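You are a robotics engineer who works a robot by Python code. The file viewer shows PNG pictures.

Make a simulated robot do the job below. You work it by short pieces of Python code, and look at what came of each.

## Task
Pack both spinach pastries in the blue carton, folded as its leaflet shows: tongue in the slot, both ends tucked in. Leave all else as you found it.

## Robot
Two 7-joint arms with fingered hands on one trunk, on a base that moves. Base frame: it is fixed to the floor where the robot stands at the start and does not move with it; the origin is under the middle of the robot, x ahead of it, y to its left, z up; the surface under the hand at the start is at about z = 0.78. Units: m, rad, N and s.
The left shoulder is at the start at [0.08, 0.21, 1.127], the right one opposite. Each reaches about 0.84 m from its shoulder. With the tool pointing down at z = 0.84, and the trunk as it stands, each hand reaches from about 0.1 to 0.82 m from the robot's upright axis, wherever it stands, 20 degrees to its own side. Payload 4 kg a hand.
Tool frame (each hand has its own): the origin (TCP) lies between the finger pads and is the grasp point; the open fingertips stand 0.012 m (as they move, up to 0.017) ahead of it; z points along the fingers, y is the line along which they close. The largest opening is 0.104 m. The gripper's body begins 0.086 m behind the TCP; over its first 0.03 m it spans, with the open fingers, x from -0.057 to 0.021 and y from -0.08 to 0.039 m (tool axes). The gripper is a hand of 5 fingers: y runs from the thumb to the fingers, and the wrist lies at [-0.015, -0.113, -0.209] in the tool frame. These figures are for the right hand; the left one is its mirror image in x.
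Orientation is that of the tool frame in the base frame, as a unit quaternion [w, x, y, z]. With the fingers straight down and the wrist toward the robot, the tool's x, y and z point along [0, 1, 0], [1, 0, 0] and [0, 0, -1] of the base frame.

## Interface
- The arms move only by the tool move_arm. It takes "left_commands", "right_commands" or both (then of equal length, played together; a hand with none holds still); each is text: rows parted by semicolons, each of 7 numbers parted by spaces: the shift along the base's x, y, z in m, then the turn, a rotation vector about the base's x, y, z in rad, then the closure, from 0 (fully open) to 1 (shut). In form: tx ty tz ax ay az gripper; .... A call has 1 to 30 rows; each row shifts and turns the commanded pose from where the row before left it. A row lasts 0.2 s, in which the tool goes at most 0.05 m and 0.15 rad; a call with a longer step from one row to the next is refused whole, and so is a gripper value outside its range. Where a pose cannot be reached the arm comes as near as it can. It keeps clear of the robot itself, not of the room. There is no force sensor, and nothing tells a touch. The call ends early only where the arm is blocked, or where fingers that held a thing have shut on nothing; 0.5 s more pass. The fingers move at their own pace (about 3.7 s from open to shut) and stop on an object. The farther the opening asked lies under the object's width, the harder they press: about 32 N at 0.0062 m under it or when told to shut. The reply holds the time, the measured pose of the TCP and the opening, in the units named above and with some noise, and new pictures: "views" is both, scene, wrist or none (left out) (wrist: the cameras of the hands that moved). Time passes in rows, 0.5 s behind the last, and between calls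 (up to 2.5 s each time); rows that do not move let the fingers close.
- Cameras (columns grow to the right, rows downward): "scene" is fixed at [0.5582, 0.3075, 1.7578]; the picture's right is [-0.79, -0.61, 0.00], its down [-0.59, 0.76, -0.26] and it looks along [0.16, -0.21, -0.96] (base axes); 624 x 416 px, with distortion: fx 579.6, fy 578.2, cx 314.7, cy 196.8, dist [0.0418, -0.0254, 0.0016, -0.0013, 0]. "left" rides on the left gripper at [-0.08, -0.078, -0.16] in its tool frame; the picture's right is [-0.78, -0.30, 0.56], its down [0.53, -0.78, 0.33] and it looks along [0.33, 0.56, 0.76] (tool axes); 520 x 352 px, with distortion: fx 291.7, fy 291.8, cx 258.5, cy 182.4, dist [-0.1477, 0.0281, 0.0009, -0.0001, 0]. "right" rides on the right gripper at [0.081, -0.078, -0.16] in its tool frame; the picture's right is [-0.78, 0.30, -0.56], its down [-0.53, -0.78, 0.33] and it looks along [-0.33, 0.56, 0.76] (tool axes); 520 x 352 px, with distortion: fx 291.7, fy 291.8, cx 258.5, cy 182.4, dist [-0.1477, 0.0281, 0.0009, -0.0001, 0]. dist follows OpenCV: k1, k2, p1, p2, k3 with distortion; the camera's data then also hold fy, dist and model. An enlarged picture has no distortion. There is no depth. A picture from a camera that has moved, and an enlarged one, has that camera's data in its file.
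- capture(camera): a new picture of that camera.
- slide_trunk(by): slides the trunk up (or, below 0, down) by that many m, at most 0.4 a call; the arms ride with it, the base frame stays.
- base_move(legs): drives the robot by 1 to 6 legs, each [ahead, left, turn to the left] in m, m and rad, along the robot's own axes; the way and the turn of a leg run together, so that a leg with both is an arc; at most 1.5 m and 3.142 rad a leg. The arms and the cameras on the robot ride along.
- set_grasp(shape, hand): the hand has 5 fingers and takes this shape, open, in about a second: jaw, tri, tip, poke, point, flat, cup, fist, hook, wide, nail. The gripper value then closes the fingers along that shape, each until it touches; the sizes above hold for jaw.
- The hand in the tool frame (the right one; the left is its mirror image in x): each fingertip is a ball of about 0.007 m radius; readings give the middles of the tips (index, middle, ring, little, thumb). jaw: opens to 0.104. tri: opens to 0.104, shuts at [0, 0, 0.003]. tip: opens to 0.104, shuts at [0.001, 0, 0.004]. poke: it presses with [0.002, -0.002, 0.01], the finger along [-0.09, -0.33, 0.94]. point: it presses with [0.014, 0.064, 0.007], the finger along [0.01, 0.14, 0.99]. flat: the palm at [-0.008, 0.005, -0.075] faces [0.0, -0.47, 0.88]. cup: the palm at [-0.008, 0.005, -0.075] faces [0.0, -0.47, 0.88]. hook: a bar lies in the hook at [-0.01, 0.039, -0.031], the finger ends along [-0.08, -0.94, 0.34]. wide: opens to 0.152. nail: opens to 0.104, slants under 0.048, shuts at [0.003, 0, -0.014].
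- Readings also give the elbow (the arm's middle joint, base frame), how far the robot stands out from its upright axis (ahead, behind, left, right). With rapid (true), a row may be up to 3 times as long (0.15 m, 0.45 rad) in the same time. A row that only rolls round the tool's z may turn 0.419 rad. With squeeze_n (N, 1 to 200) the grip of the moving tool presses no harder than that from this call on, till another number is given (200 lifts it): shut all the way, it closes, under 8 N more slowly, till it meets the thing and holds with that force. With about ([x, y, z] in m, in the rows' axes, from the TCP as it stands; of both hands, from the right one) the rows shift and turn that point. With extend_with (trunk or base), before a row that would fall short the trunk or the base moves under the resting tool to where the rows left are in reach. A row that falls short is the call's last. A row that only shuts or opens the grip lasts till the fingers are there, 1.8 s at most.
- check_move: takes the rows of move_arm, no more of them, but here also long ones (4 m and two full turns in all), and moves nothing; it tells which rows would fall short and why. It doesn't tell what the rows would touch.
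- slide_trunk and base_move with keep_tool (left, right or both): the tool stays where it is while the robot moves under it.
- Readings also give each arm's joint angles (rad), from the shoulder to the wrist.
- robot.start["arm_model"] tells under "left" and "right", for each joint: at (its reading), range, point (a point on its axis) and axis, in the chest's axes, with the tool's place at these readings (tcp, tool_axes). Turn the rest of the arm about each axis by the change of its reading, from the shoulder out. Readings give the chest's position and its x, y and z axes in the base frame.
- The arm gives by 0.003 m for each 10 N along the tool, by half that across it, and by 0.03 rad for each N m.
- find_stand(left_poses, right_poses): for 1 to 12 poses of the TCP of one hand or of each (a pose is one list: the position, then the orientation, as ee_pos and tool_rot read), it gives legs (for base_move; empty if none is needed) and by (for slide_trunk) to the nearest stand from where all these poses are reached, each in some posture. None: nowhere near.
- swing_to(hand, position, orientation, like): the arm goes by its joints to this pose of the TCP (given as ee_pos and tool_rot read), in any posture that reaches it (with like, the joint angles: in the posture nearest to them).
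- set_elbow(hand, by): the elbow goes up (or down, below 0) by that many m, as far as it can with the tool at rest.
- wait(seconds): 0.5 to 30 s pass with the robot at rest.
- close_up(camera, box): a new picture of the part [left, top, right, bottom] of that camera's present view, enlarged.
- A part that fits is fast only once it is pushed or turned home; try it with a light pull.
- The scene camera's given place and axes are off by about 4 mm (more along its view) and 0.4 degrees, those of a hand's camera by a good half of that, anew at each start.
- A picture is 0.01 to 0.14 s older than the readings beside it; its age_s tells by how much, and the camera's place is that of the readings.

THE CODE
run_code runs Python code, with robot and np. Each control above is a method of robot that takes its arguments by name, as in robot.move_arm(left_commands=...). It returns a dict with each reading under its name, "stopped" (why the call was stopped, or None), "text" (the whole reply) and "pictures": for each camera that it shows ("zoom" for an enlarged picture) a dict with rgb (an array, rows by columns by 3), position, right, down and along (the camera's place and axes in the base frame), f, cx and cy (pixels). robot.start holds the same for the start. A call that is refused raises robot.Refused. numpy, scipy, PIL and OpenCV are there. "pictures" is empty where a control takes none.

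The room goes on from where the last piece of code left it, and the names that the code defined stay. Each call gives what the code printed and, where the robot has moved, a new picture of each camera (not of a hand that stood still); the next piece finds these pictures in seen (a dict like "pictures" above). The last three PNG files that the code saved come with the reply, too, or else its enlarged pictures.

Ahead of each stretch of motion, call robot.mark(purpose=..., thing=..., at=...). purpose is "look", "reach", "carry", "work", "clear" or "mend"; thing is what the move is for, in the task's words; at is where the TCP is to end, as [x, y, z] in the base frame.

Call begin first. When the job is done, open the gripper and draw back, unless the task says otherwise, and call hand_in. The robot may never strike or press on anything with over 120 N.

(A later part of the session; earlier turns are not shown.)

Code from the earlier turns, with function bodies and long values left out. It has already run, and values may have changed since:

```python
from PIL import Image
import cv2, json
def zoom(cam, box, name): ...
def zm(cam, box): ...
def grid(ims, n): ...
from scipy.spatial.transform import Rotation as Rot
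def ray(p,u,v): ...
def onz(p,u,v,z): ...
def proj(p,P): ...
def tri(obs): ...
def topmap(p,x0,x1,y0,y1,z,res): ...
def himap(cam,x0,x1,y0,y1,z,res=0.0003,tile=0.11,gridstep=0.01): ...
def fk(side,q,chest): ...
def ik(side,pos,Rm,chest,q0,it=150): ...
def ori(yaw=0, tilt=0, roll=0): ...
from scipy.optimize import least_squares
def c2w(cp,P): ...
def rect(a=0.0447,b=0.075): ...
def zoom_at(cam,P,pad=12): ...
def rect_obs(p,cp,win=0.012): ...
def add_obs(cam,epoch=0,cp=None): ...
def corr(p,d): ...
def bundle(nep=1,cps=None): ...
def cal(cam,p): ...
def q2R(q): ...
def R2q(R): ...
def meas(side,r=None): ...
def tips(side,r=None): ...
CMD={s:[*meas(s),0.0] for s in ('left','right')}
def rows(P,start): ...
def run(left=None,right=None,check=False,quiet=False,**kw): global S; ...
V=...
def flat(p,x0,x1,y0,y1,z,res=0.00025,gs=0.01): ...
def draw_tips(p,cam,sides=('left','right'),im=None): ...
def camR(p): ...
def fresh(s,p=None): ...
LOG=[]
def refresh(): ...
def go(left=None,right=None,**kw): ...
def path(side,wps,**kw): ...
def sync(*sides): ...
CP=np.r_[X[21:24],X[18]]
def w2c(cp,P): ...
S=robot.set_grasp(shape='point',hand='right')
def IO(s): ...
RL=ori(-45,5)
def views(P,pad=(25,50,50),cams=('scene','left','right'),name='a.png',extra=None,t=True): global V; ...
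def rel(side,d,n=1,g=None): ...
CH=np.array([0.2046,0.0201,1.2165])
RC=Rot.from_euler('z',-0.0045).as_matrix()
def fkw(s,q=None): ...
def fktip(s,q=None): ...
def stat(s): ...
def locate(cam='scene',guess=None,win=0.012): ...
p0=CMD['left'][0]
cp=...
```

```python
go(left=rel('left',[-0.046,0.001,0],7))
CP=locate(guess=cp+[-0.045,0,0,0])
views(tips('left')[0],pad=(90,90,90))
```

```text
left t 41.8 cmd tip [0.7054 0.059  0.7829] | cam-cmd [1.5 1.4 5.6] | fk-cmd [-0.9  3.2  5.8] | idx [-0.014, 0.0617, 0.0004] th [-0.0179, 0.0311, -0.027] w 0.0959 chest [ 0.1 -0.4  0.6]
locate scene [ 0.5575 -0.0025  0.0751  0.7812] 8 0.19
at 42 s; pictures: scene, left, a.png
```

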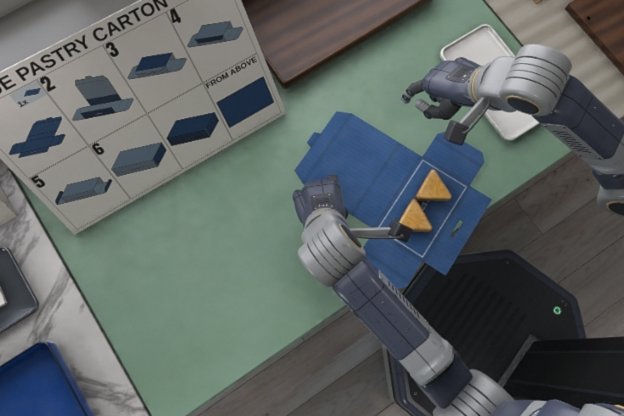

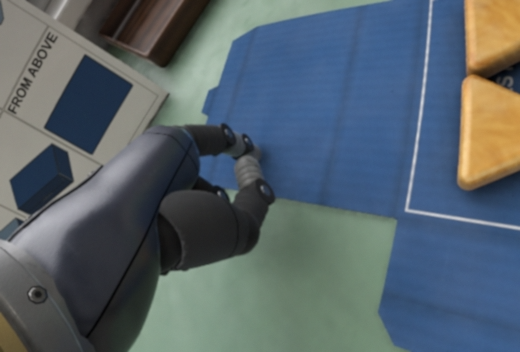

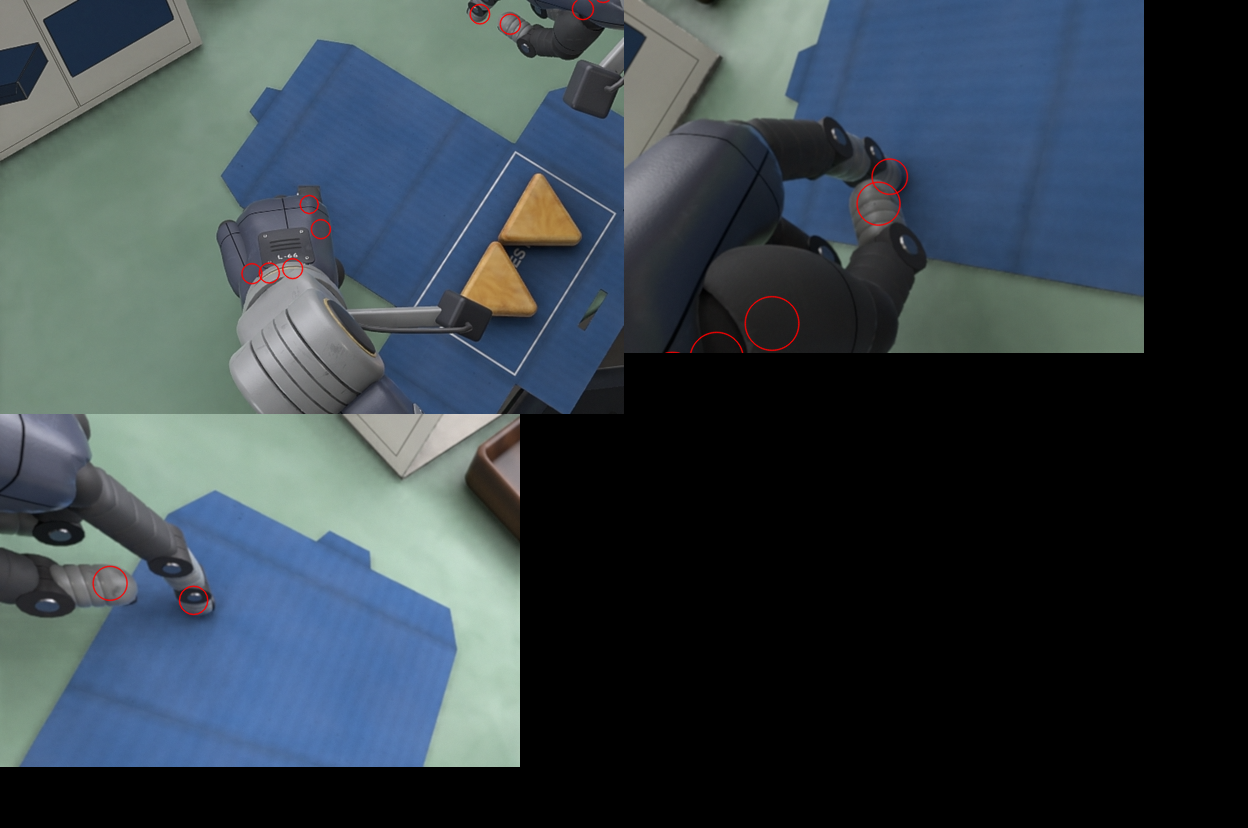

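```python
PO={'left':np.array([-0.014,0.0628,0.0]),'right':np.array([0.014,0.0628,0.0])}
def ctip(s,off=None): return CMD[s][0]+CMD[s][1]@(PO[s] if off is None else off)
hl=c2w(CP,[0.210,0.053,0.007])[0]-[0.0015,0.0015,0]
t0=ctip('left')
robot.mark(purpose='reach',thing='tongue of the blue carton',at=(hl-RL@PO['left']).tolist())
S=robot.set_grasp(shape='nail',hand='right'); print(S['right_fingertips']); refresh()
PL=path('left',[(t0+[0,0,0.014],None,None,0.007),(hl+[0,0,0.010],None,None,0.02),(hl+[0,0,0.002],None,None,0.005),(hl+[0,0,-0.0042],None,None,0.003)],off=PO['left'])
RR=ori(-3,25); no=np.array([0.004,0.027,-0.003])
tg=c2w(CP,[0.247,-0.002,0.025])[0]
PR=path('right',[(tg+[-0.02,-0.03,0.03],RR,0.62,0.03),(tg,RR,0.62,0.015)],off=no)
run(left=PL,right=PR,check=True)
go(left=PL,right=PR); print(S['right_fingertips'],S['right_joint angles'])
views(tips('right')[0],pad=(30,50,50))
```

```text
[[0.0017, 0.0578, 0.0036], [-0.009, -0.0036, -0.0482], [-0.0254, -0.0066, -0.0567], [-0.0361, -0.0084, -0.0629], [0.0012, -0.0577, 0.0024]]
every row is in reach
left fingertips at the last pose, as now bent (base frame): [[0.76, 0.067, 0.784], [0.731, 0.129, 0.848], [0.742, 0.141, 0.853], [0.75, 0.15, 0.857], [0.737, 0.085, 0.813]]
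right fingertips at the last pose, as now bent (base frame): [[0.829, 0.007, 0.788], [0.794, -0.001, 0.86], [0.794, -0.017, 0.87], [0.794, -0.028, 0.876], [0.725, 0.013, 0.837]]
left t 45.4 cmd tip [0.7617 0.0645 0.7833] | cam-cmd [-0.   2.1  3. ] | fk-cmd [-3.6  2.8  5.3] | idx [-0.0139, 0.0632, 0.0006] th [-0.0179, 0.0311, -0.027] w 0.0001 chest [1.  0.7 1.5]
right t 45.4 cmd tip [0.8084 0.0106 0.8157] | cam-cmd [-0.9 -1.7  1.7] | fk-cmd [-4.3 -1.6  3. ] | idx [0.0008, 0.0272, -0.0136] th [0.0006, -0.0279, -0.0153] w 0.04 chest [1.  0.7 1.5]
[[0.0008, 0.0272, -0.0136], [-0.0094, -0.0038, -0.0468], [-0.0249, -0.0072, -0.0549], [-0.0364, -0.0081, -0.0616], [0.0006, -0.0279, -0.0153]] [-0.326, 0.864, -0.127, 0.803, 0.0, -1.475, 0.471]
at 45 s; pictures: scene, right, left, a.png
```

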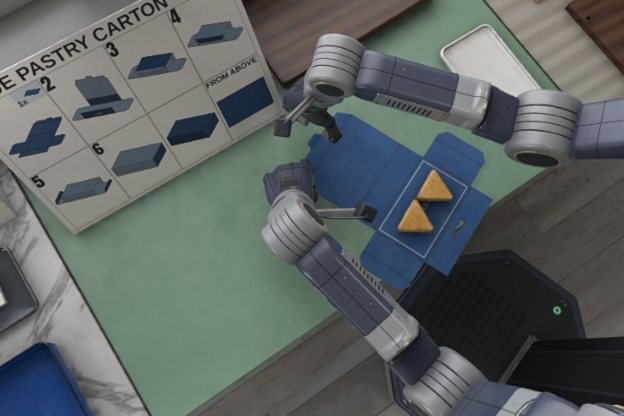

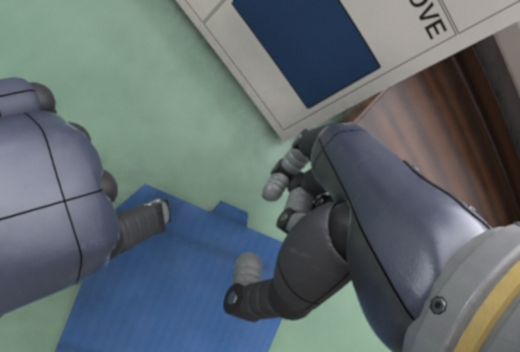

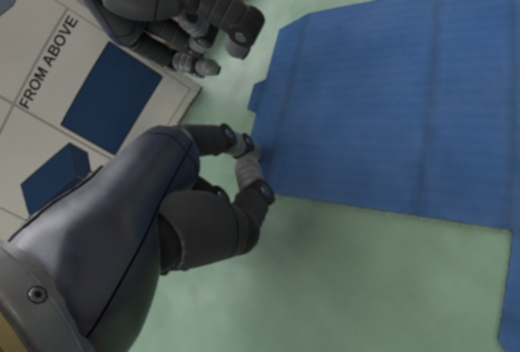

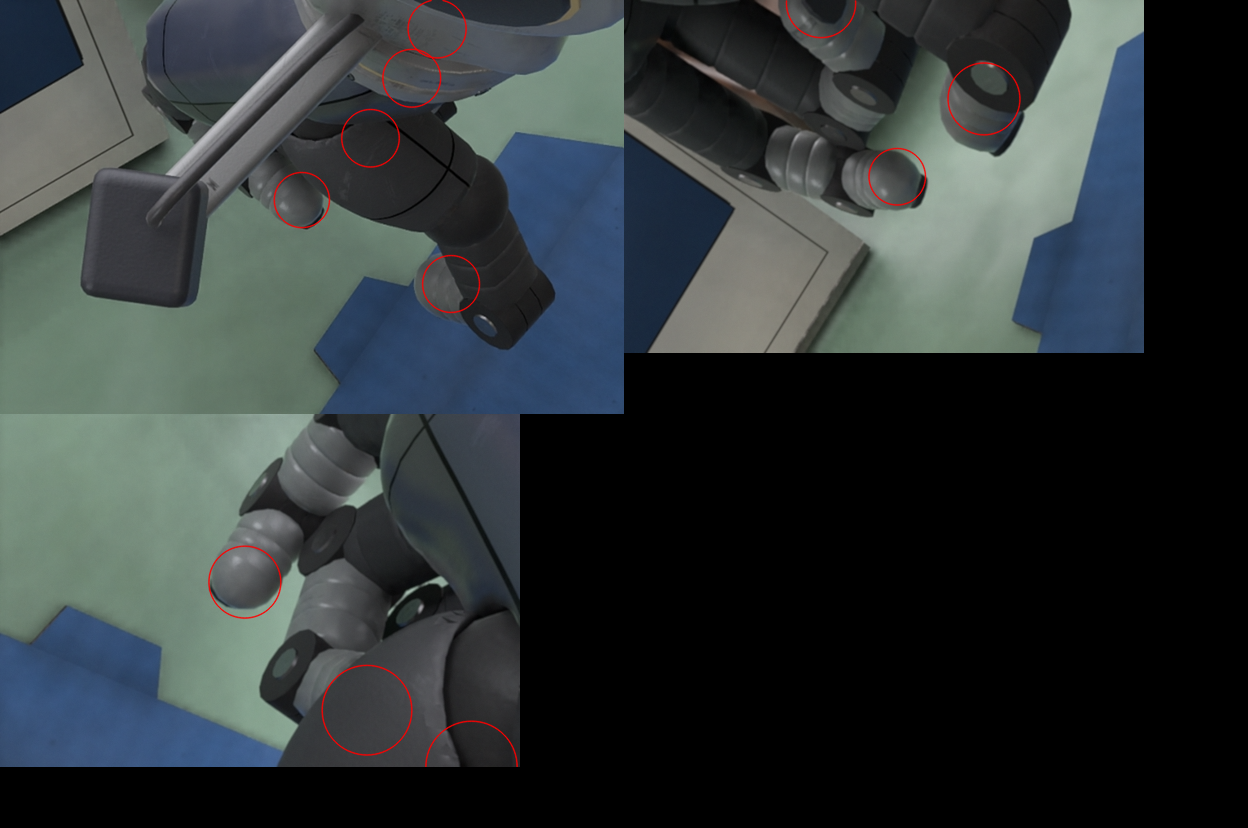

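```python
def toolplane(s,p,u,v,x):
    pt,R=fresh(s,p); o,d=ray(cal(s,p),u,v); o=R.T@(o-pt); d=R.T@d; return o+d*(x-o[0])/d[0]
print('DIP',toolplane('right',V['right'],259,73,0.0085),'ball',toolplane('right',V['right'],245,161,0.0008))
pt,R=meas('right')
Xb,e=tri([(cal('right',V['right']),245,161),(cal('left',V['left']),894-624,178),(cal('scene',V['scene']),297,201)]); print(R.T@(Xb-pt),e)
Xb,e=tri([(cal('right',V['right']),259,73),(cal('left',V['left']),840-624,204)]); print(R.T@(Xb-pt),e)
views(tips('right')[0]+[0.008,0,0],pad=(12,30,30),t=False)
G=grid([cv2.resize(V[c]['rgb'],None,fx=1.5,fy=1.5,interpolation=cv2.INTER_CUBIC) for c in ('left','right')],2)
Image.fromarray(np.clip((G/255.)**0.6*255,0,255).astype(np.uint8)).save('a.png')
```

```text
DIP [ 0.0085  0.0422 -0.0215] ball [ 0.0008  0.0291 -0.0129]
[ 0.0015  0.028  -0.0139] [0.0003031016378947306, 0.00023219455737975996, 0.0003904115192752298]
[ 0.0086  0.0426 -0.0211] [0.0002654893082248189, 0.0002654893082248036]
at 45 s; pictures: a.png
```

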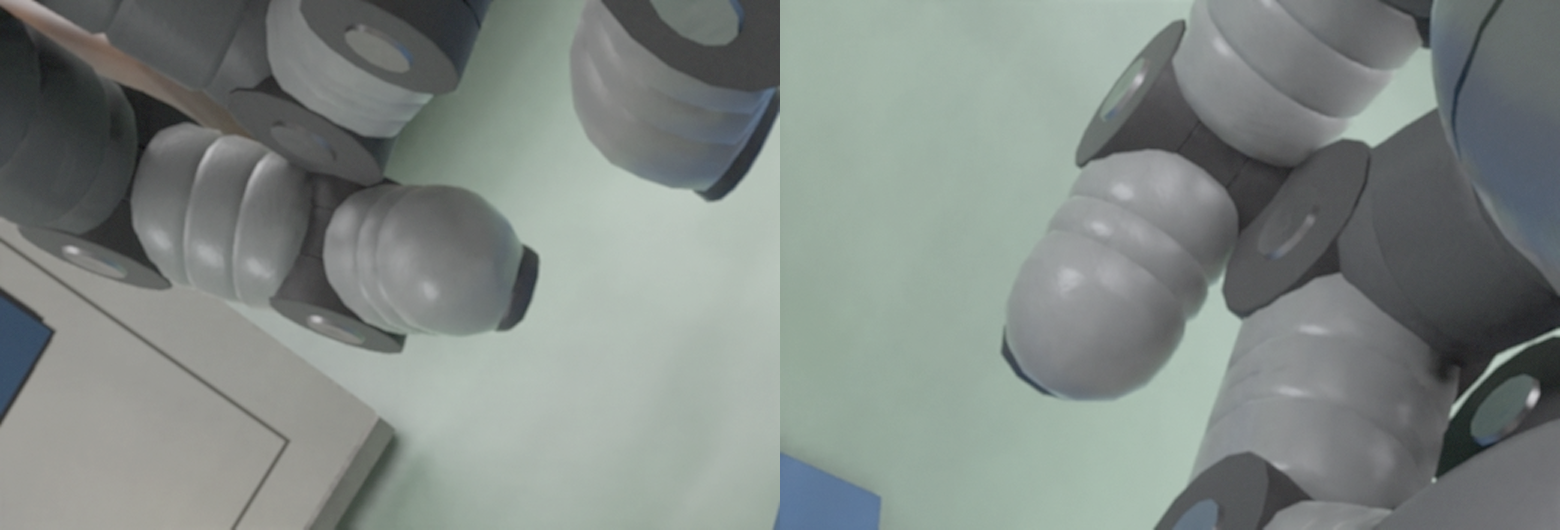

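```python
Xb,e=tri([(cal('right',V['right']),161,250),(cal('left',V['left']),355,192)]); print(R.T@(Xb-pt),e)
print(toolplane('right',V['right'],161,250,0.0015))
o,d=ray(cal('left',V['left']),355,192); o=R.T@(o-pt); d=R.T@d; print(o+d*(0.0015-o[0])/d[0])
CP=locate()
NO=np.array([0.0012,0.0276,-0.0137])
RR=ori(2,8); tg=c2w(CP,[0.246,0.0,0.0105])[0]+[0.001,0.001,-0.001]
go(right=path('right',[(tg+[0,0,0.008],RR,None,0.01),(tg,RR,None,0.004)],off=NO))
views(tips('right')[0]+[-0.008,0,-0.005],pad=(14,36,36),t=False)
```

```text
[ 0.0012  0.0253 -0.0062] [0.0001830073273986765, 0.00018300732739869182]
[ 0.0015  0.0253 -0.0064]
[ 0.0015  0.0242 -0.0065]
locate scene [ 0.5555 -0.0029  0.0826  0.7812] 8 0.21
right t 46.9 cmd tip [0.8013 0.018  0.7906] | cam-cmd [-1.3 -1.6  0.8] | fk-cmd [-2.5 -1.9  1.5] | idx [0.0008, 0.0272, -0.0136] th [0.0006, -0.0279, -0.0153] w 0.04 chest [0.8 0.5 1.5]
at 47 s; pictures: scene, right, a.png
```

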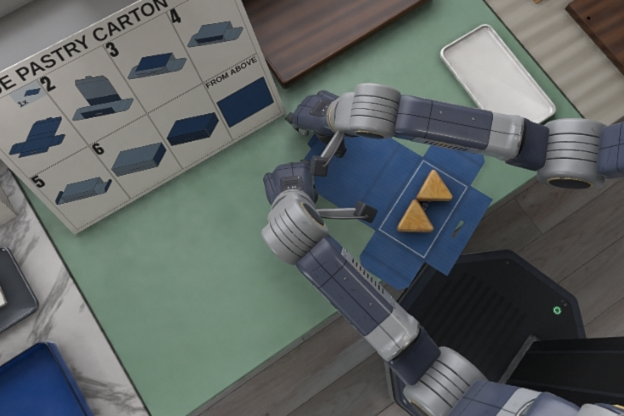

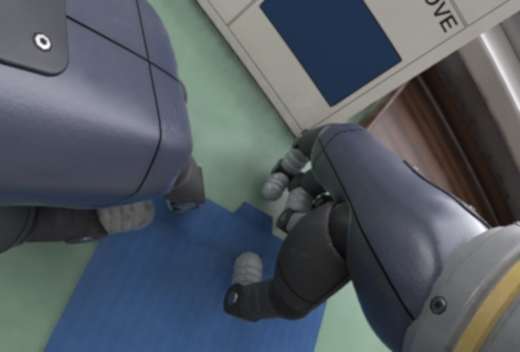

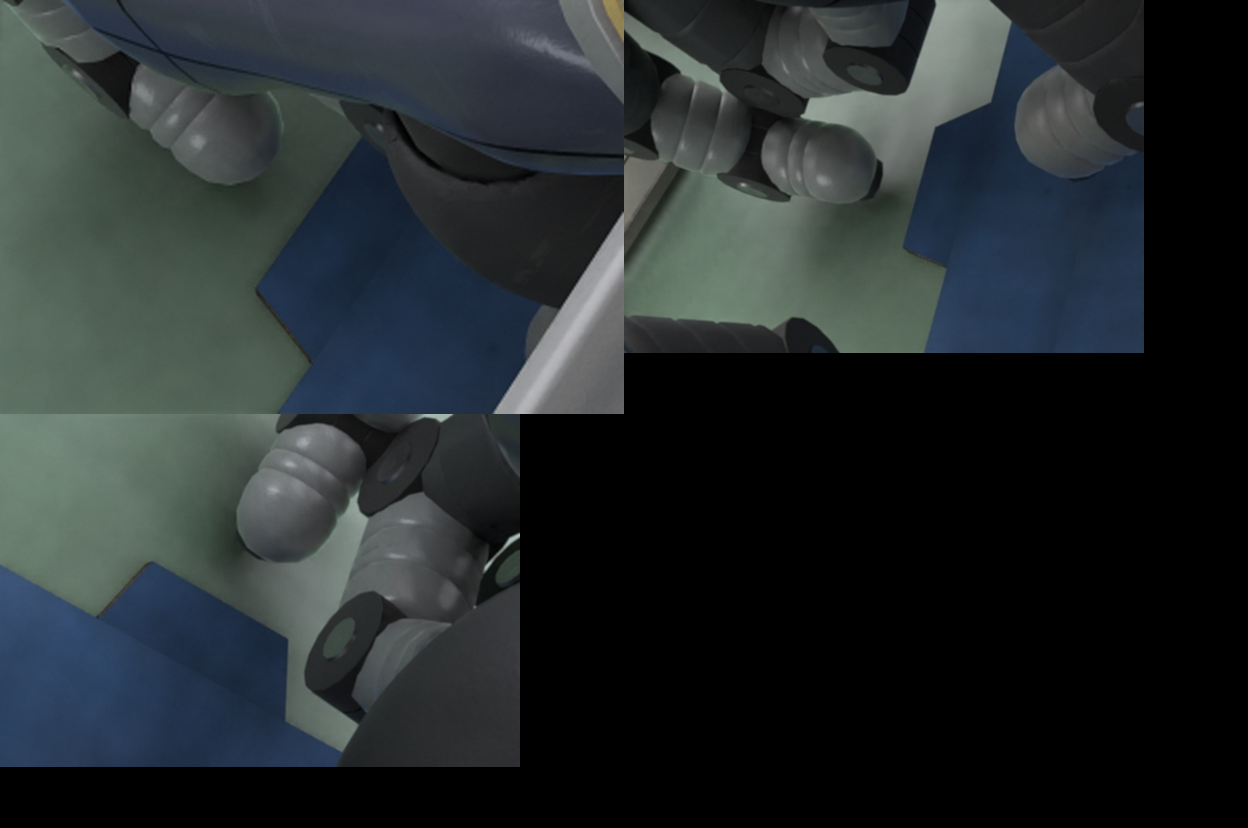

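```python
def T2(l=None,r=None,s=None):
    obs=[]
    if l is not None: obs.append((cal('left',V['left']),l[0]-624,l[1]))
    if r is not None: obs.append((cal('right',V['right']),r[0],r[1]-414))
    if s is not None: obs.append((cal('scene',V['scene']),s[0],s[1]))
    Xb,e=tri(obs); return (w2c(CP,Xb)[0]*1e3).round(1),(np.array(e)*1e3).round(1)
print(T2((904,247),(152,563),(257,290)),T2((936,127),(288,638)),T2((836,163),(287,513),(228,133)),T2((879,181),(252,554)),sep='\n')
robot.mark(purpose='work',thing='tongue of the blue carton',at=(CMD['right'][0]+[-0.025,0,0.004]).tolist())
go(right=rel('right',[-0.001,0,-0.003],2))
go(right=rel('right',[-0.001,0,-0.002],1))
views(tips('right')[0]+[-0.008,0,-0.005],pad=(14,36,36),t=False)
```

```text
(array([234.8,  11.8,   0.3]), array([0.4, 0.7, 0.3]))
(array([234.9, -12.3,   0.3]), array([0.6, 0.6]))
(array([246.8,   0. ,  10.6]), array([0.5, 0.7, 0.2]))
(array([242.1,  -0.5,   3.4]), array([0.8, 0.8]))
right t 47.6 cmd tip [0.8003 0.018  0.7876] | cam-cmd [-2.  -2.1 -1.3] | fk-cmd [-3.6 -1.8  1.1] | idx [0.0008, 0.0272, -0.0136] th [0.0006, -0.0279, -0.0153] w 0.04 chest [0.8 0.6 1.5]
right t 48.1 cmd tip [0.7995 0.0187 0.7857] | cam-cmd [ 0.5 -2.5  0.8] | fk-cmd [-1.8 -2.1  1.9] | idx [0.0015, 0.0275, -0.0137] th [0.0006, -0.0279, -0.0153] w 0.0401 chest [0.7 0.6 1.6]
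at 48 s; pictures: scene, right, a.png
```

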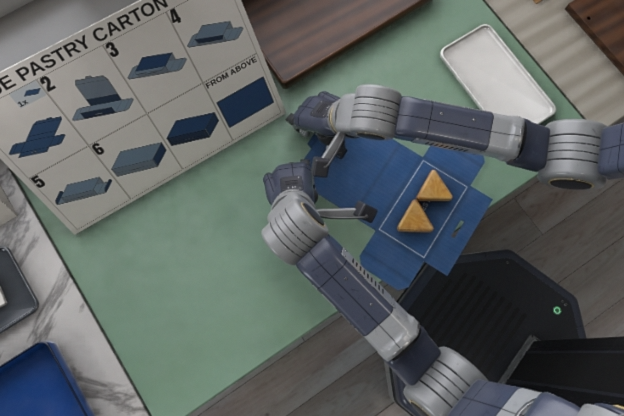

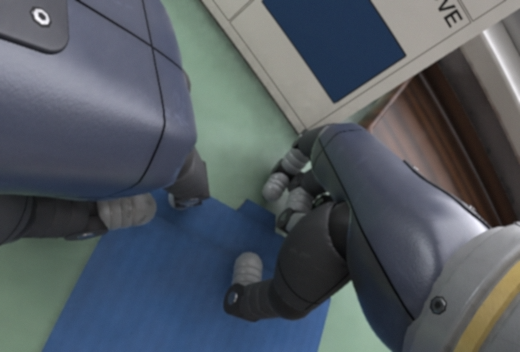

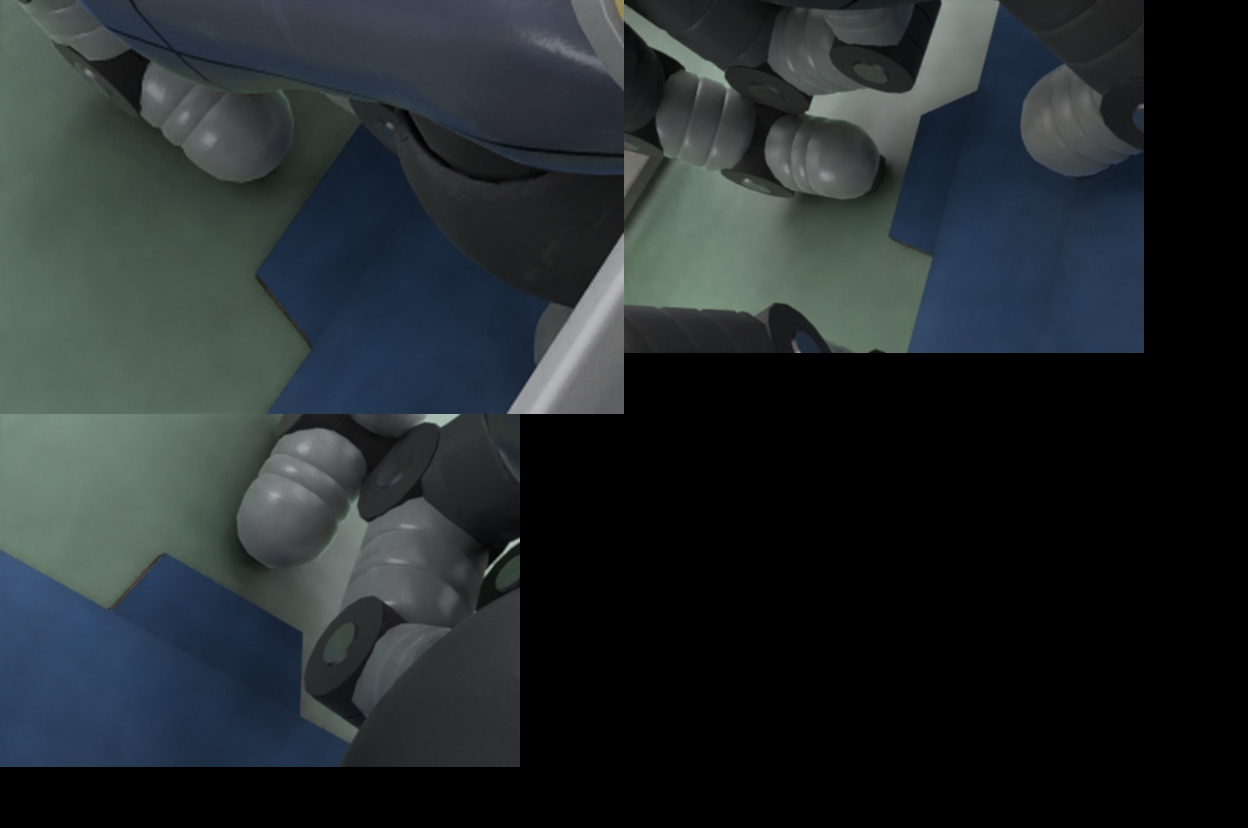

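```python
def cv_(d): return c2w(CP,d)[0]-c2w(CP,[0,0,0])[0]
go(right=rel('right',cv_([-0.008,0,-0.0007]),4))
VP=c2w(CP,[0.232,0,0.003])
views(VP,pad=(14,36,36),t=False)
```

```text
right t 49.3 cmd tip [0.792  0.0171 0.7853] | cam-cmd [ 1.5 -1.9  1.7] | fk-cmd [-0.9 -0.7  3.7] | idx [0.0006, 0.0279, -0.0141] th [0.0006, -0.0279, -0.0153] w 0.0407 chest [0.7 0.7 1.5]
at 49 s; pictures: scene, right, a.png
```

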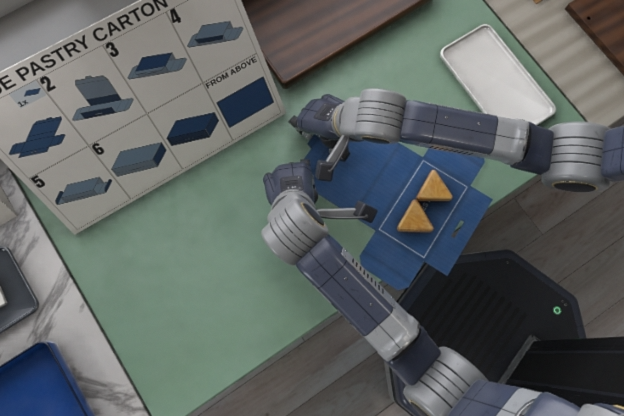

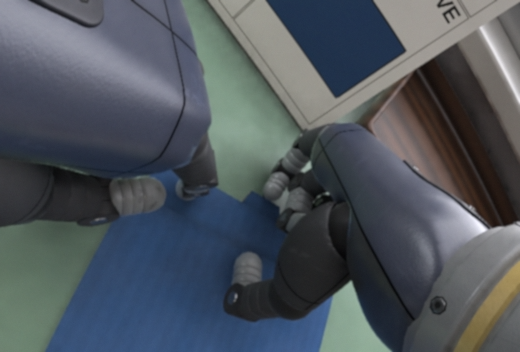

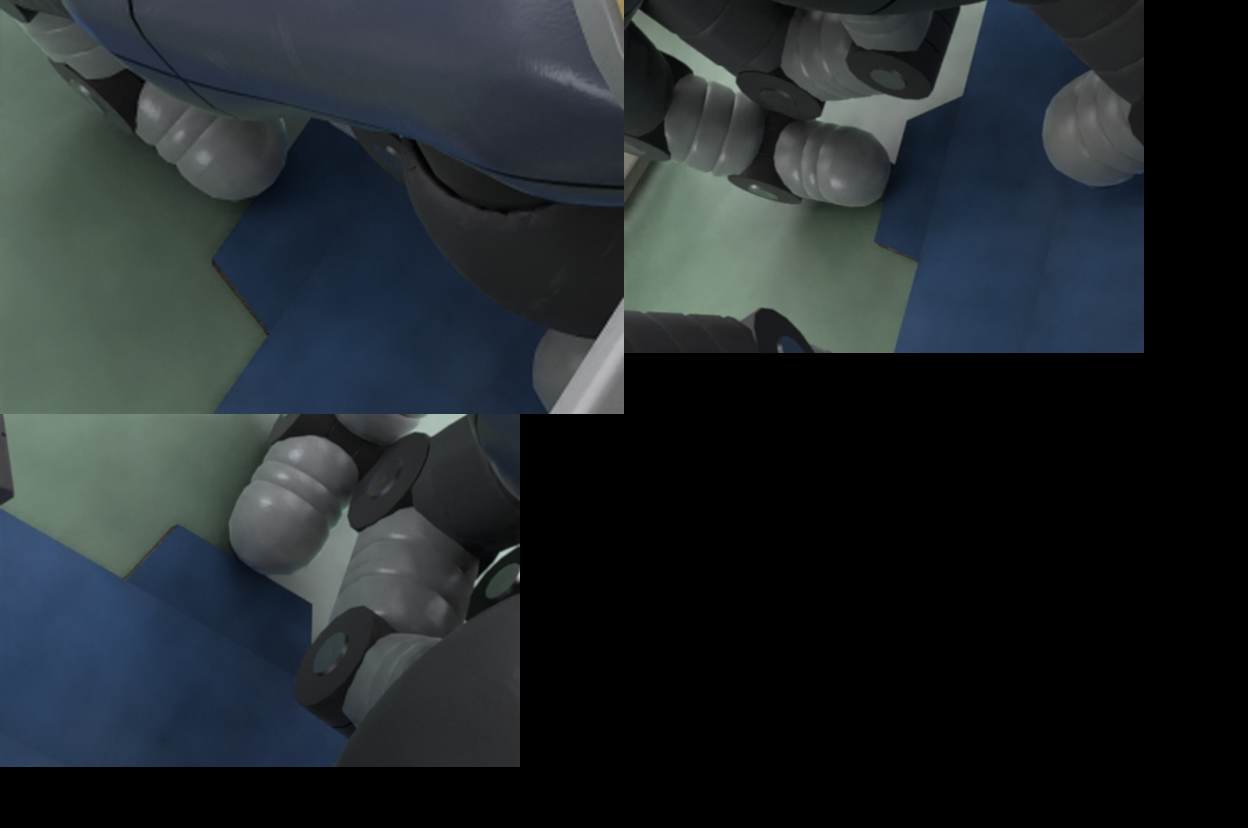

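```python
print(T2((876,240),(177,525),(213,261)),T2((854,165),(280,523),(234,149)),sep='\n')
p0=CMD['right'][0]
go(right=path('right',[p0+cv_([-0.001,0,0.001]),p0+cv_([-0.0015,0,0.003]),p0+cv_([-0.002,0,0.005]),p0+cv_([-0.003,0,0.007])]))
views(VP,pad=(14,36,36),t=False)
```

```text
(array([235. ,  11.6,  -0. ]), array([0.4, 0.7, 0.4]))
(array([239.8,  -0.1,   6.1]), array([0.5, 0.9, 0.5]))
right t 50.6 cmd tip [0.7871 0.0179 0.7927] | cam-cmd [-0.8 -3.   0.5] | fk-cmd [-2.8 -1.6  2.2] | idx [0.0017, 0.0259, -0.0142] th [0.0006, -0.0279, -0.0153] w 0.0403 chest [0.6 0.5 1.5]
at 51 s; pictures: scene, right, left, a.png
```

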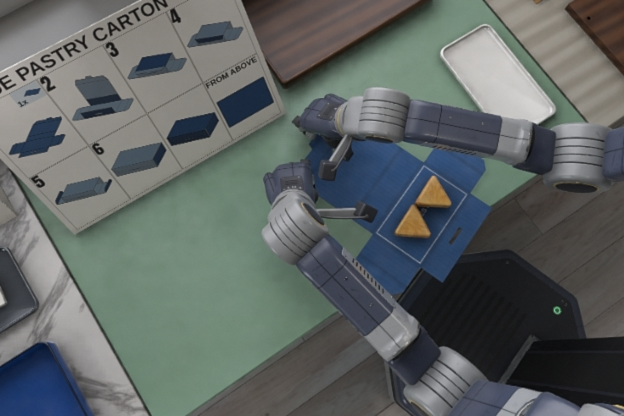

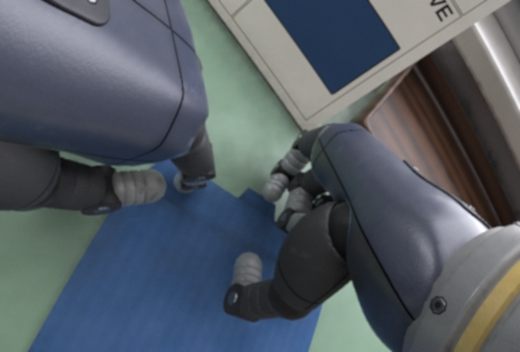

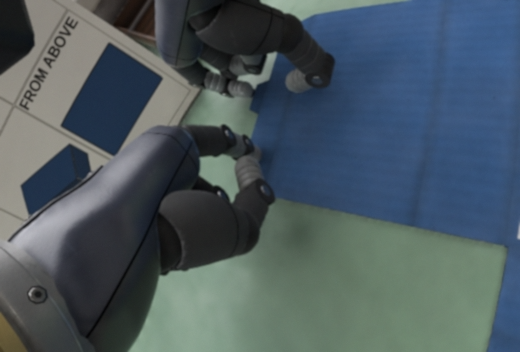

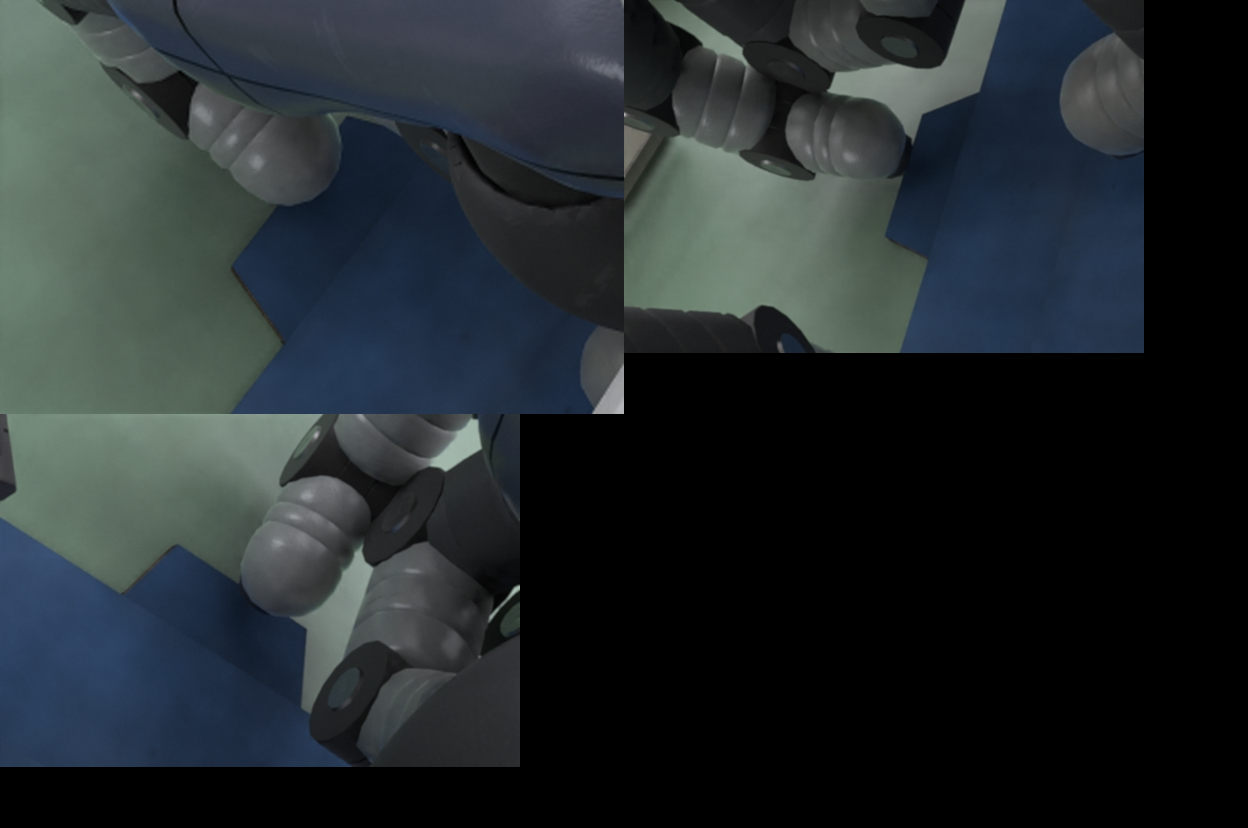

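```python
CP=locate(guess=CP+[0,0.008,-0.04,0])
print(T2((886,236),(177,545),(232,268)),T2((923,113),(307,630)),T2((927,260),(121,594),(284,344)),T2((979,92),(302,708)),T2((868,139),(293,565),(288,153)),T2((909,157),(257,607)),sep='\n')
```

```text
locate scene [0.5521 0.0069 0.0378 0.7812] 8 0.22
(array([234.9,  11.7,   0.2]), array([0.4, 0.7, 0.3]))
(array([235.7, -13.3,  -0.7]), array([0.5, 0.5]))
(array([224. ,  16.2,   0.3]), array([0.5, 0.6, 0.1]))
(array([224.8, -17.2,  -1.1]), array([0.7, 0.7]))
(array([235.9,  -0.9,  11.5]), array([0.6, 1.1, 0.5]))
(array([232.8,  -2.5,   2.7]), array([0.6, 0.6]))
at 51 s; pictures: 291_zoom.png
```

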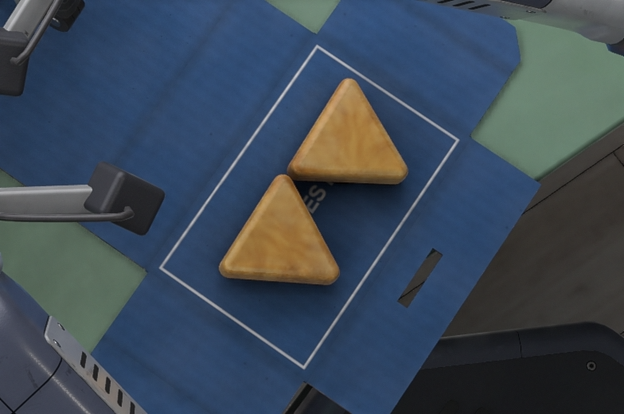

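```python
RL2=ori(-60,10); t0=ctip('left'); tp=c2w(CP,[-0.053,0.072,0.007])[0]-[0.001,0.002,0]
PL=path('left',[(t0+[0,0,0.012],None,None,0.006),(t0+[-0.02,0.01,0.04]),(tp+[0.02,0.012,0.04],RL2,None,0.035),(tp+[0,0,0.015],None,None,0.018),(tp+[0,0,0.003],None,None,0.006)],off=PO['left'])
r0=ctip('right',NO); RR=ori(2,25); tg=c2w(CP,[0.238,-0.038,0.045])[0]
PR=path('right',[(r0+[0.002,0,0.012],None,None,0.006),(tg,RR,None,0.012)],off=NO)
r=run(left=PL,right=PR,check=True)
if 'every row is in reach' in r['text']:
    robot.mark(purpose='reach',thing='overhanging corner of the blue carton',at=PL[-1][0].tolist())
    go(left=PL,right=PR); print(S['left_joint angles'],S['left_elbow'])
    views(tips('left')[0],pad=(60,60,90)); print(w2c(CP,tips('left')[0]))
```

```text
every row is in reach
left fingertips at the last pose, as now bent (base frame): [[0.494, 0.077, 0.791], [0.485, 0.139, 0.86], [0.498, 0.148, 0.866], [0.508, 0.154, 0.87], [0.478, 0.097, 0.823]]
right fingertips at the last pose, as now bent (base frame): [[0.79, -0.024, 0.827], [0.777, -0.035, 0.87], [0.778, -0.051, 0.878], [0.78, -0.063, 0.885], [0.741, -0.026, 0.851]]
left t 53.7 cmd tip [0.4951 0.0759 0.7914] | cam-cmd [-1.8  1.3  1.2] | fk-cmd [-4.6  1.2  1.5] | idx [-0.0138, 0.0617, 0.0] th [-0.0179, 0.0311, -0.027] w 0.0962 chest [0.8 0.7 1.5]
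right t 53.7 cmd tip [ 0.7913 -0.0218  0.8271] | cam-cmd [ 0.4 -1.1  0.8] | fk-cmd [-2.9 -1.9  1.8] | idx [0.0015, 0.0271, -0.0145] th [0.0006, -0.0279, -0.0153] w 0.0402 chest [0.8 0.7 1.5]
[0.072, -0.361, -0.152, 2.154, 0.325, -1.525, -0.949] [0.1606, 0.2246, 0.9442]
right no view 491 is not a number from 0 to 352
[[-0.0562  0.0724  0.0114]]
at 54 s; pictures: scene, right, left, a.png
```

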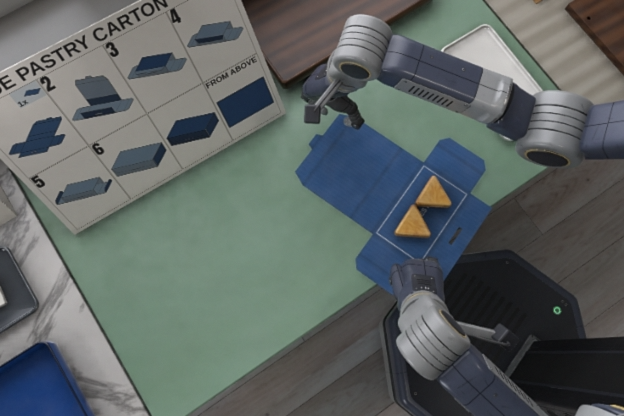

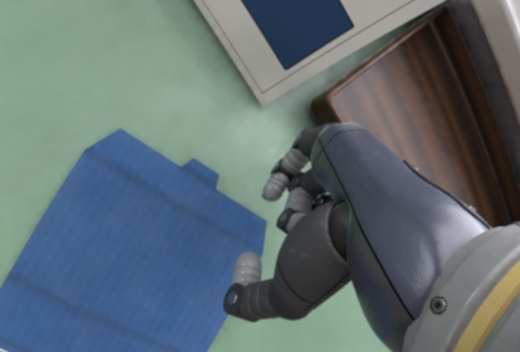

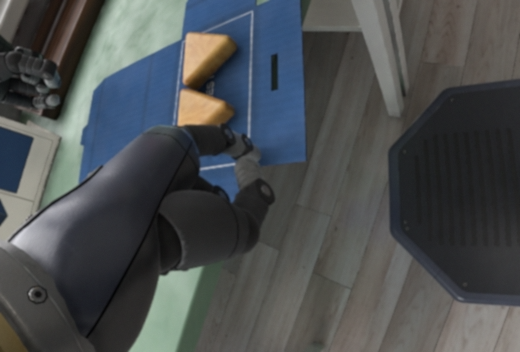

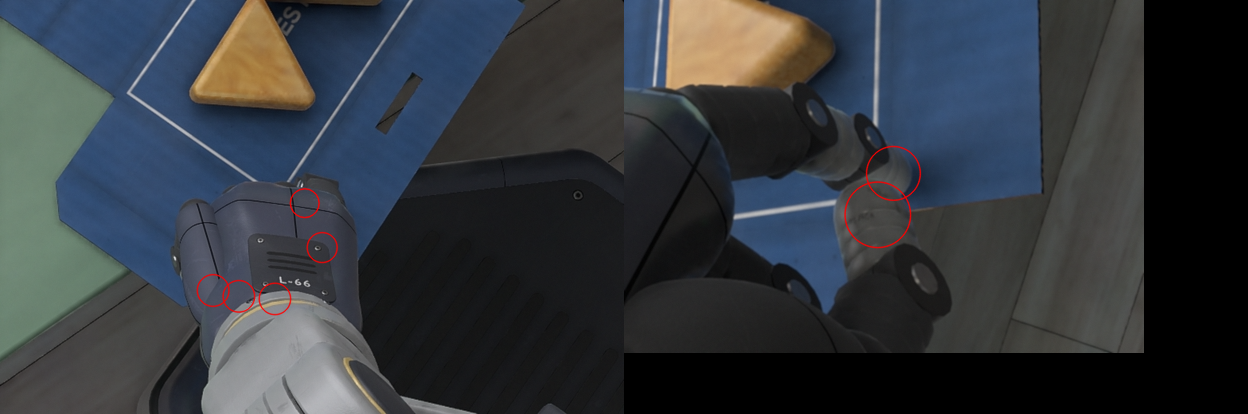

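```python
robot.mark(purpose='work',thing='blue carton',at=(CMD['left'][0]+[0.002,0,-0.0075]).tolist())
p0=CMD['left'][0]
go(left=path('left',[p0+[0.002,0,-0.003],(p0+[0.002,0,-0.0075],None,None,0.0012)]))
VP=c2w(CP,[0.2,0,0.01])
views(VP,pad=(55,70,110),t=False)
```

```text
left t 55.0 cmd tip [0.4978 0.0738 0.7838] | cam-cmd [0.6 1.1 4. ] | fk-cmd [-2.7  2.4  4.8] | idx [-0.0142, 0.0638, -0.0003] th [-0.0179, 0.0311, -0.027] w 0.0962 chest [0.6 0.4 1.5]
at 55 s; pictures: scene, left, a.png
```

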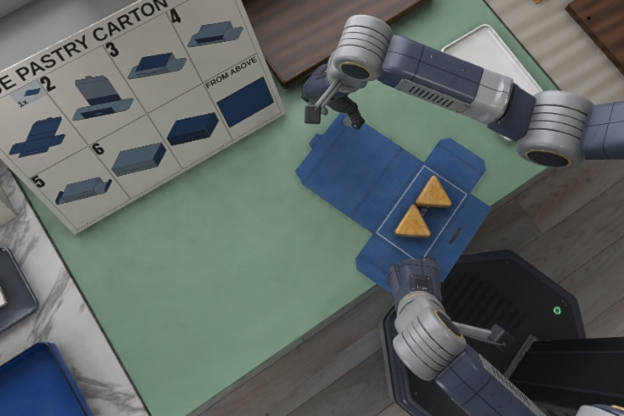

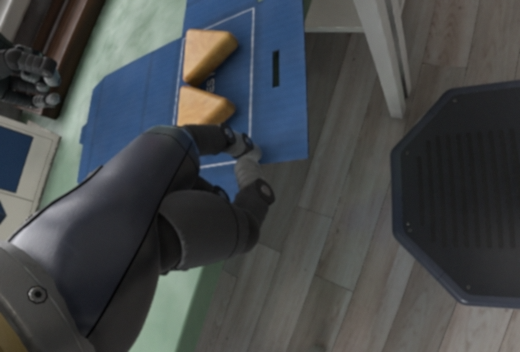

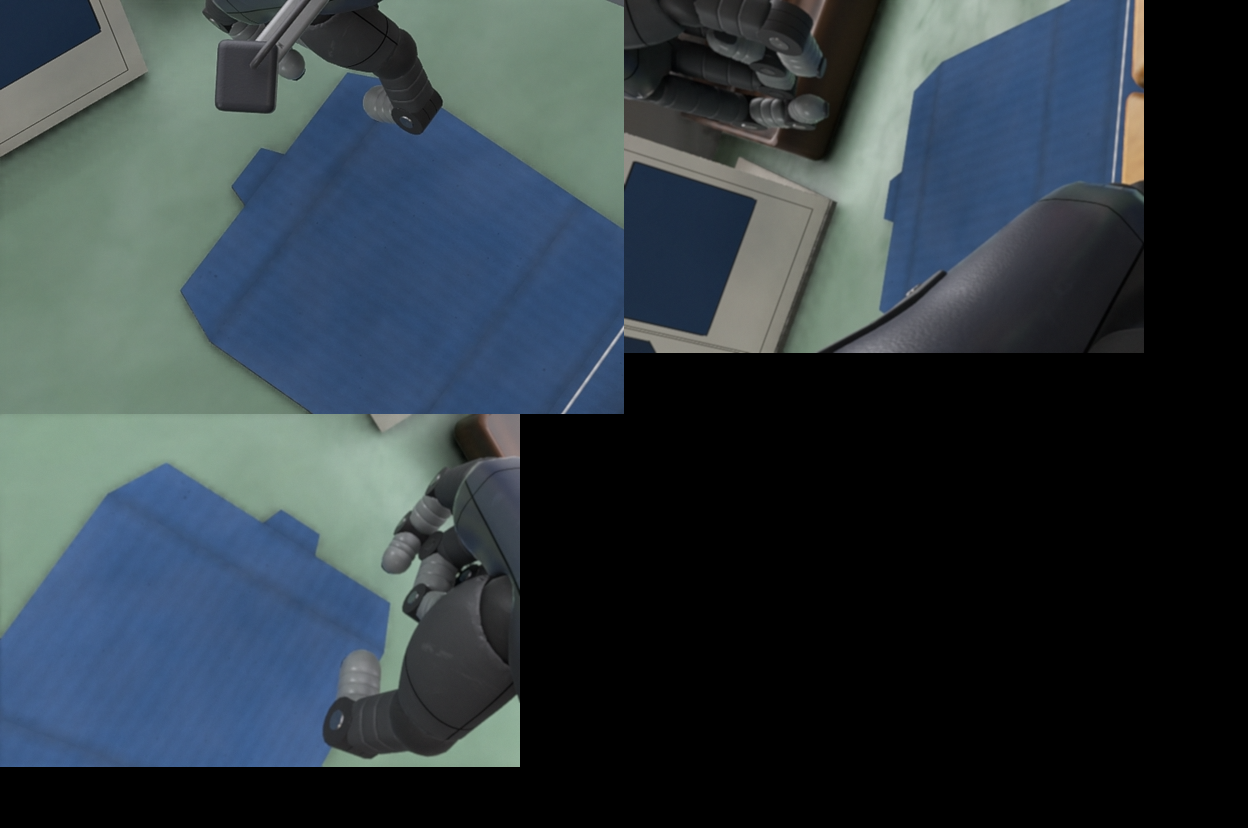

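```python
go(left=rel('left',[0,0,-0.003],3))
views(VP,pad=(55,70,110),t=False)
```

```text
left t 56.0 cmd tip [0.497  0.0756 0.7802] | cam-cmd [0.6 2.8 4.5] | fk-cmd [-2.2  2.3  4.9] | idx [-0.014, 0.062, 0.0006] th [-0.0179, 0.0311, -0.027] w 0.0962 chest [0.3 0.5 1.4]
at 56 s; pictures: scene, a.png
```

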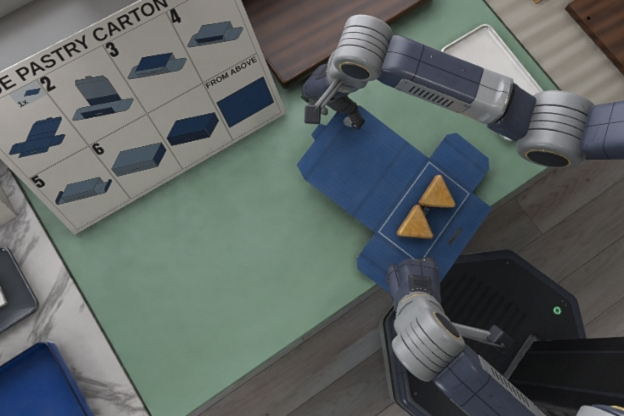

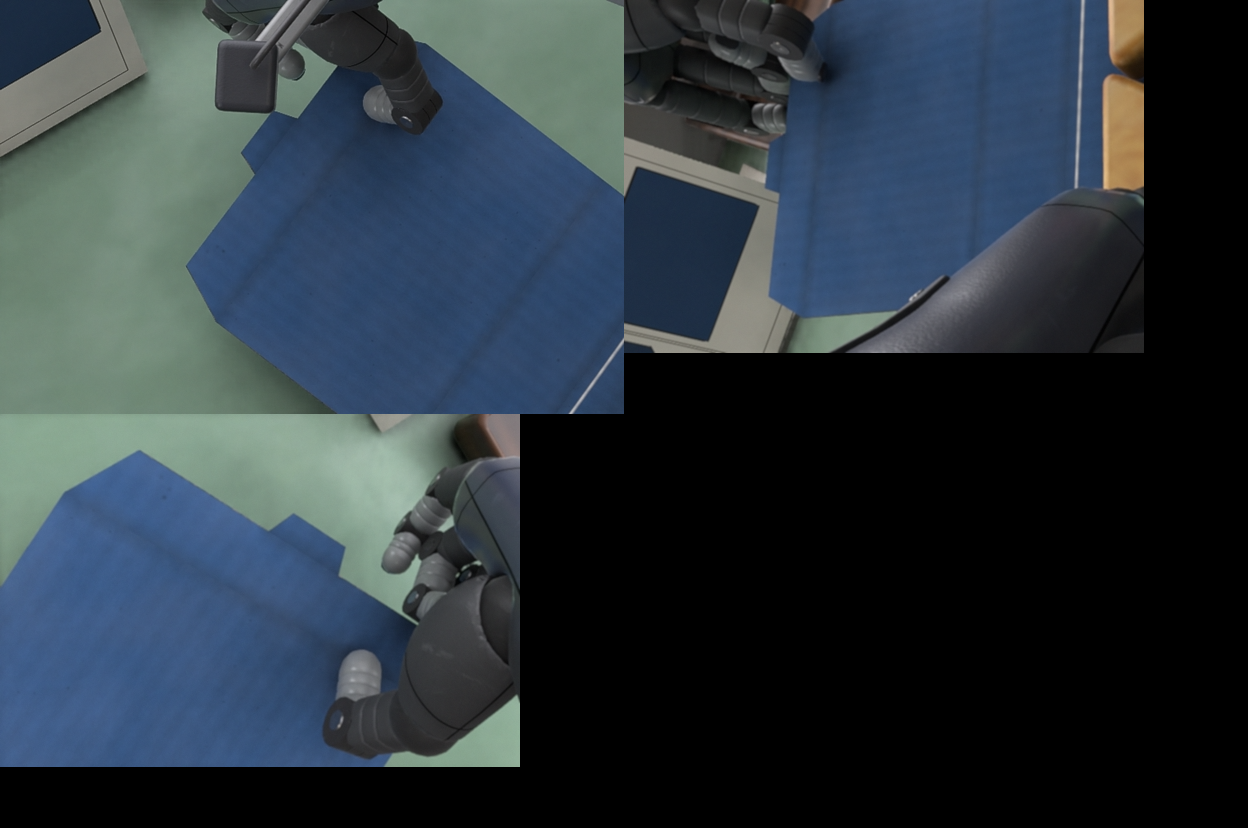

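```python
print(T2((769,296),(139,451),(186,266)),T2((765,186),(293,514),(241,152)),T2((769,143),(345,547),(274,111)),T2(None,(339,577),(298,118)),sep='\n')
print(w2c(CP,tips('right')))
```

```text
(array([217.9,  70.2,  55.3]), array([0.4, 0.5, 0.6]))
(array([227.8,  14.2,  62.9]), array([0.2, 0.5, 0.4]))
(array([227.4,  -9.2,  65.1]), array([0.7, 0.7, 1.2]))
(array([217.2, -15.6,  58.6]), array([0.3, 0.3]))
[[ 0.2378 -0.0388  0.0469]
 [ 0.2234 -0.0496  0.0892]
 [ 0.2236 -0.0651  0.0979]
 [ 0.2255 -0.0766  0.1044]
 [ 0.1883 -0.0392  0.0709]]
at 56 s; pictures: none, as the robot has not moved
```

```python
BIAS={'right':np.array([-0.0003,-0.001,0.0012]),'left':np.array([-0.0005,0.0012,0.0005])}
def cw(s,u,v,z): return c2w(CP,np.array([u,v,z])/1000.)[0]-BIAS[s]
P=path('right',[(cw('right',222,-39,48),None,None,0.008),(cw('right',211,-39,50),None,None,0.006)],off=NO)
robot.mark(purpose='reach',thing='lid of the blue carton',at=P[-1][0].tolist())
go(right=P)
t0=ctip('left')
P=path('left',[(t0+[0,0,0.007],None,None,0.0018),(t0+[0,0,0.022],None,None,0.008),(cw('left',-8,69,22),None,None,0.015)],off=PO['left'])
robot.mark(purpose='reach',thing='base of the blue carton',at=P[-1][0].tolist())
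go(left=P)
views(np.vstack([VP,c2w(CP,[0,0,0])]),pad=(55,70,110),t=False)
```

```text
right t 57.2 cmd tip [ 0.7652 -0.0227  0.8297] | cam-cmd [-0.  -1.9 -0.9] | fk-cmd [-1.8 -1.8  1.1] | idx [0.0016, 0.0281, -0.0136] th [0.0006, -0.0279, -0.0153] w 0.0412 chest [0.4 0.2 1.4]
left t 60.3 cmd tip [0.541  0.0738 0.8022] | cam-cmd [ 1.1  2.3 -0.8] | fk-cmd [-2.6  2.  -0. ] | idx [-0.0151, 0.0628, 0.0005] th [-0.0179, 0.0311, -0.027] w 0.0959 chest [1.3 0.  1.8]
at 60 s; pictures: scene, right, left, a.png
```

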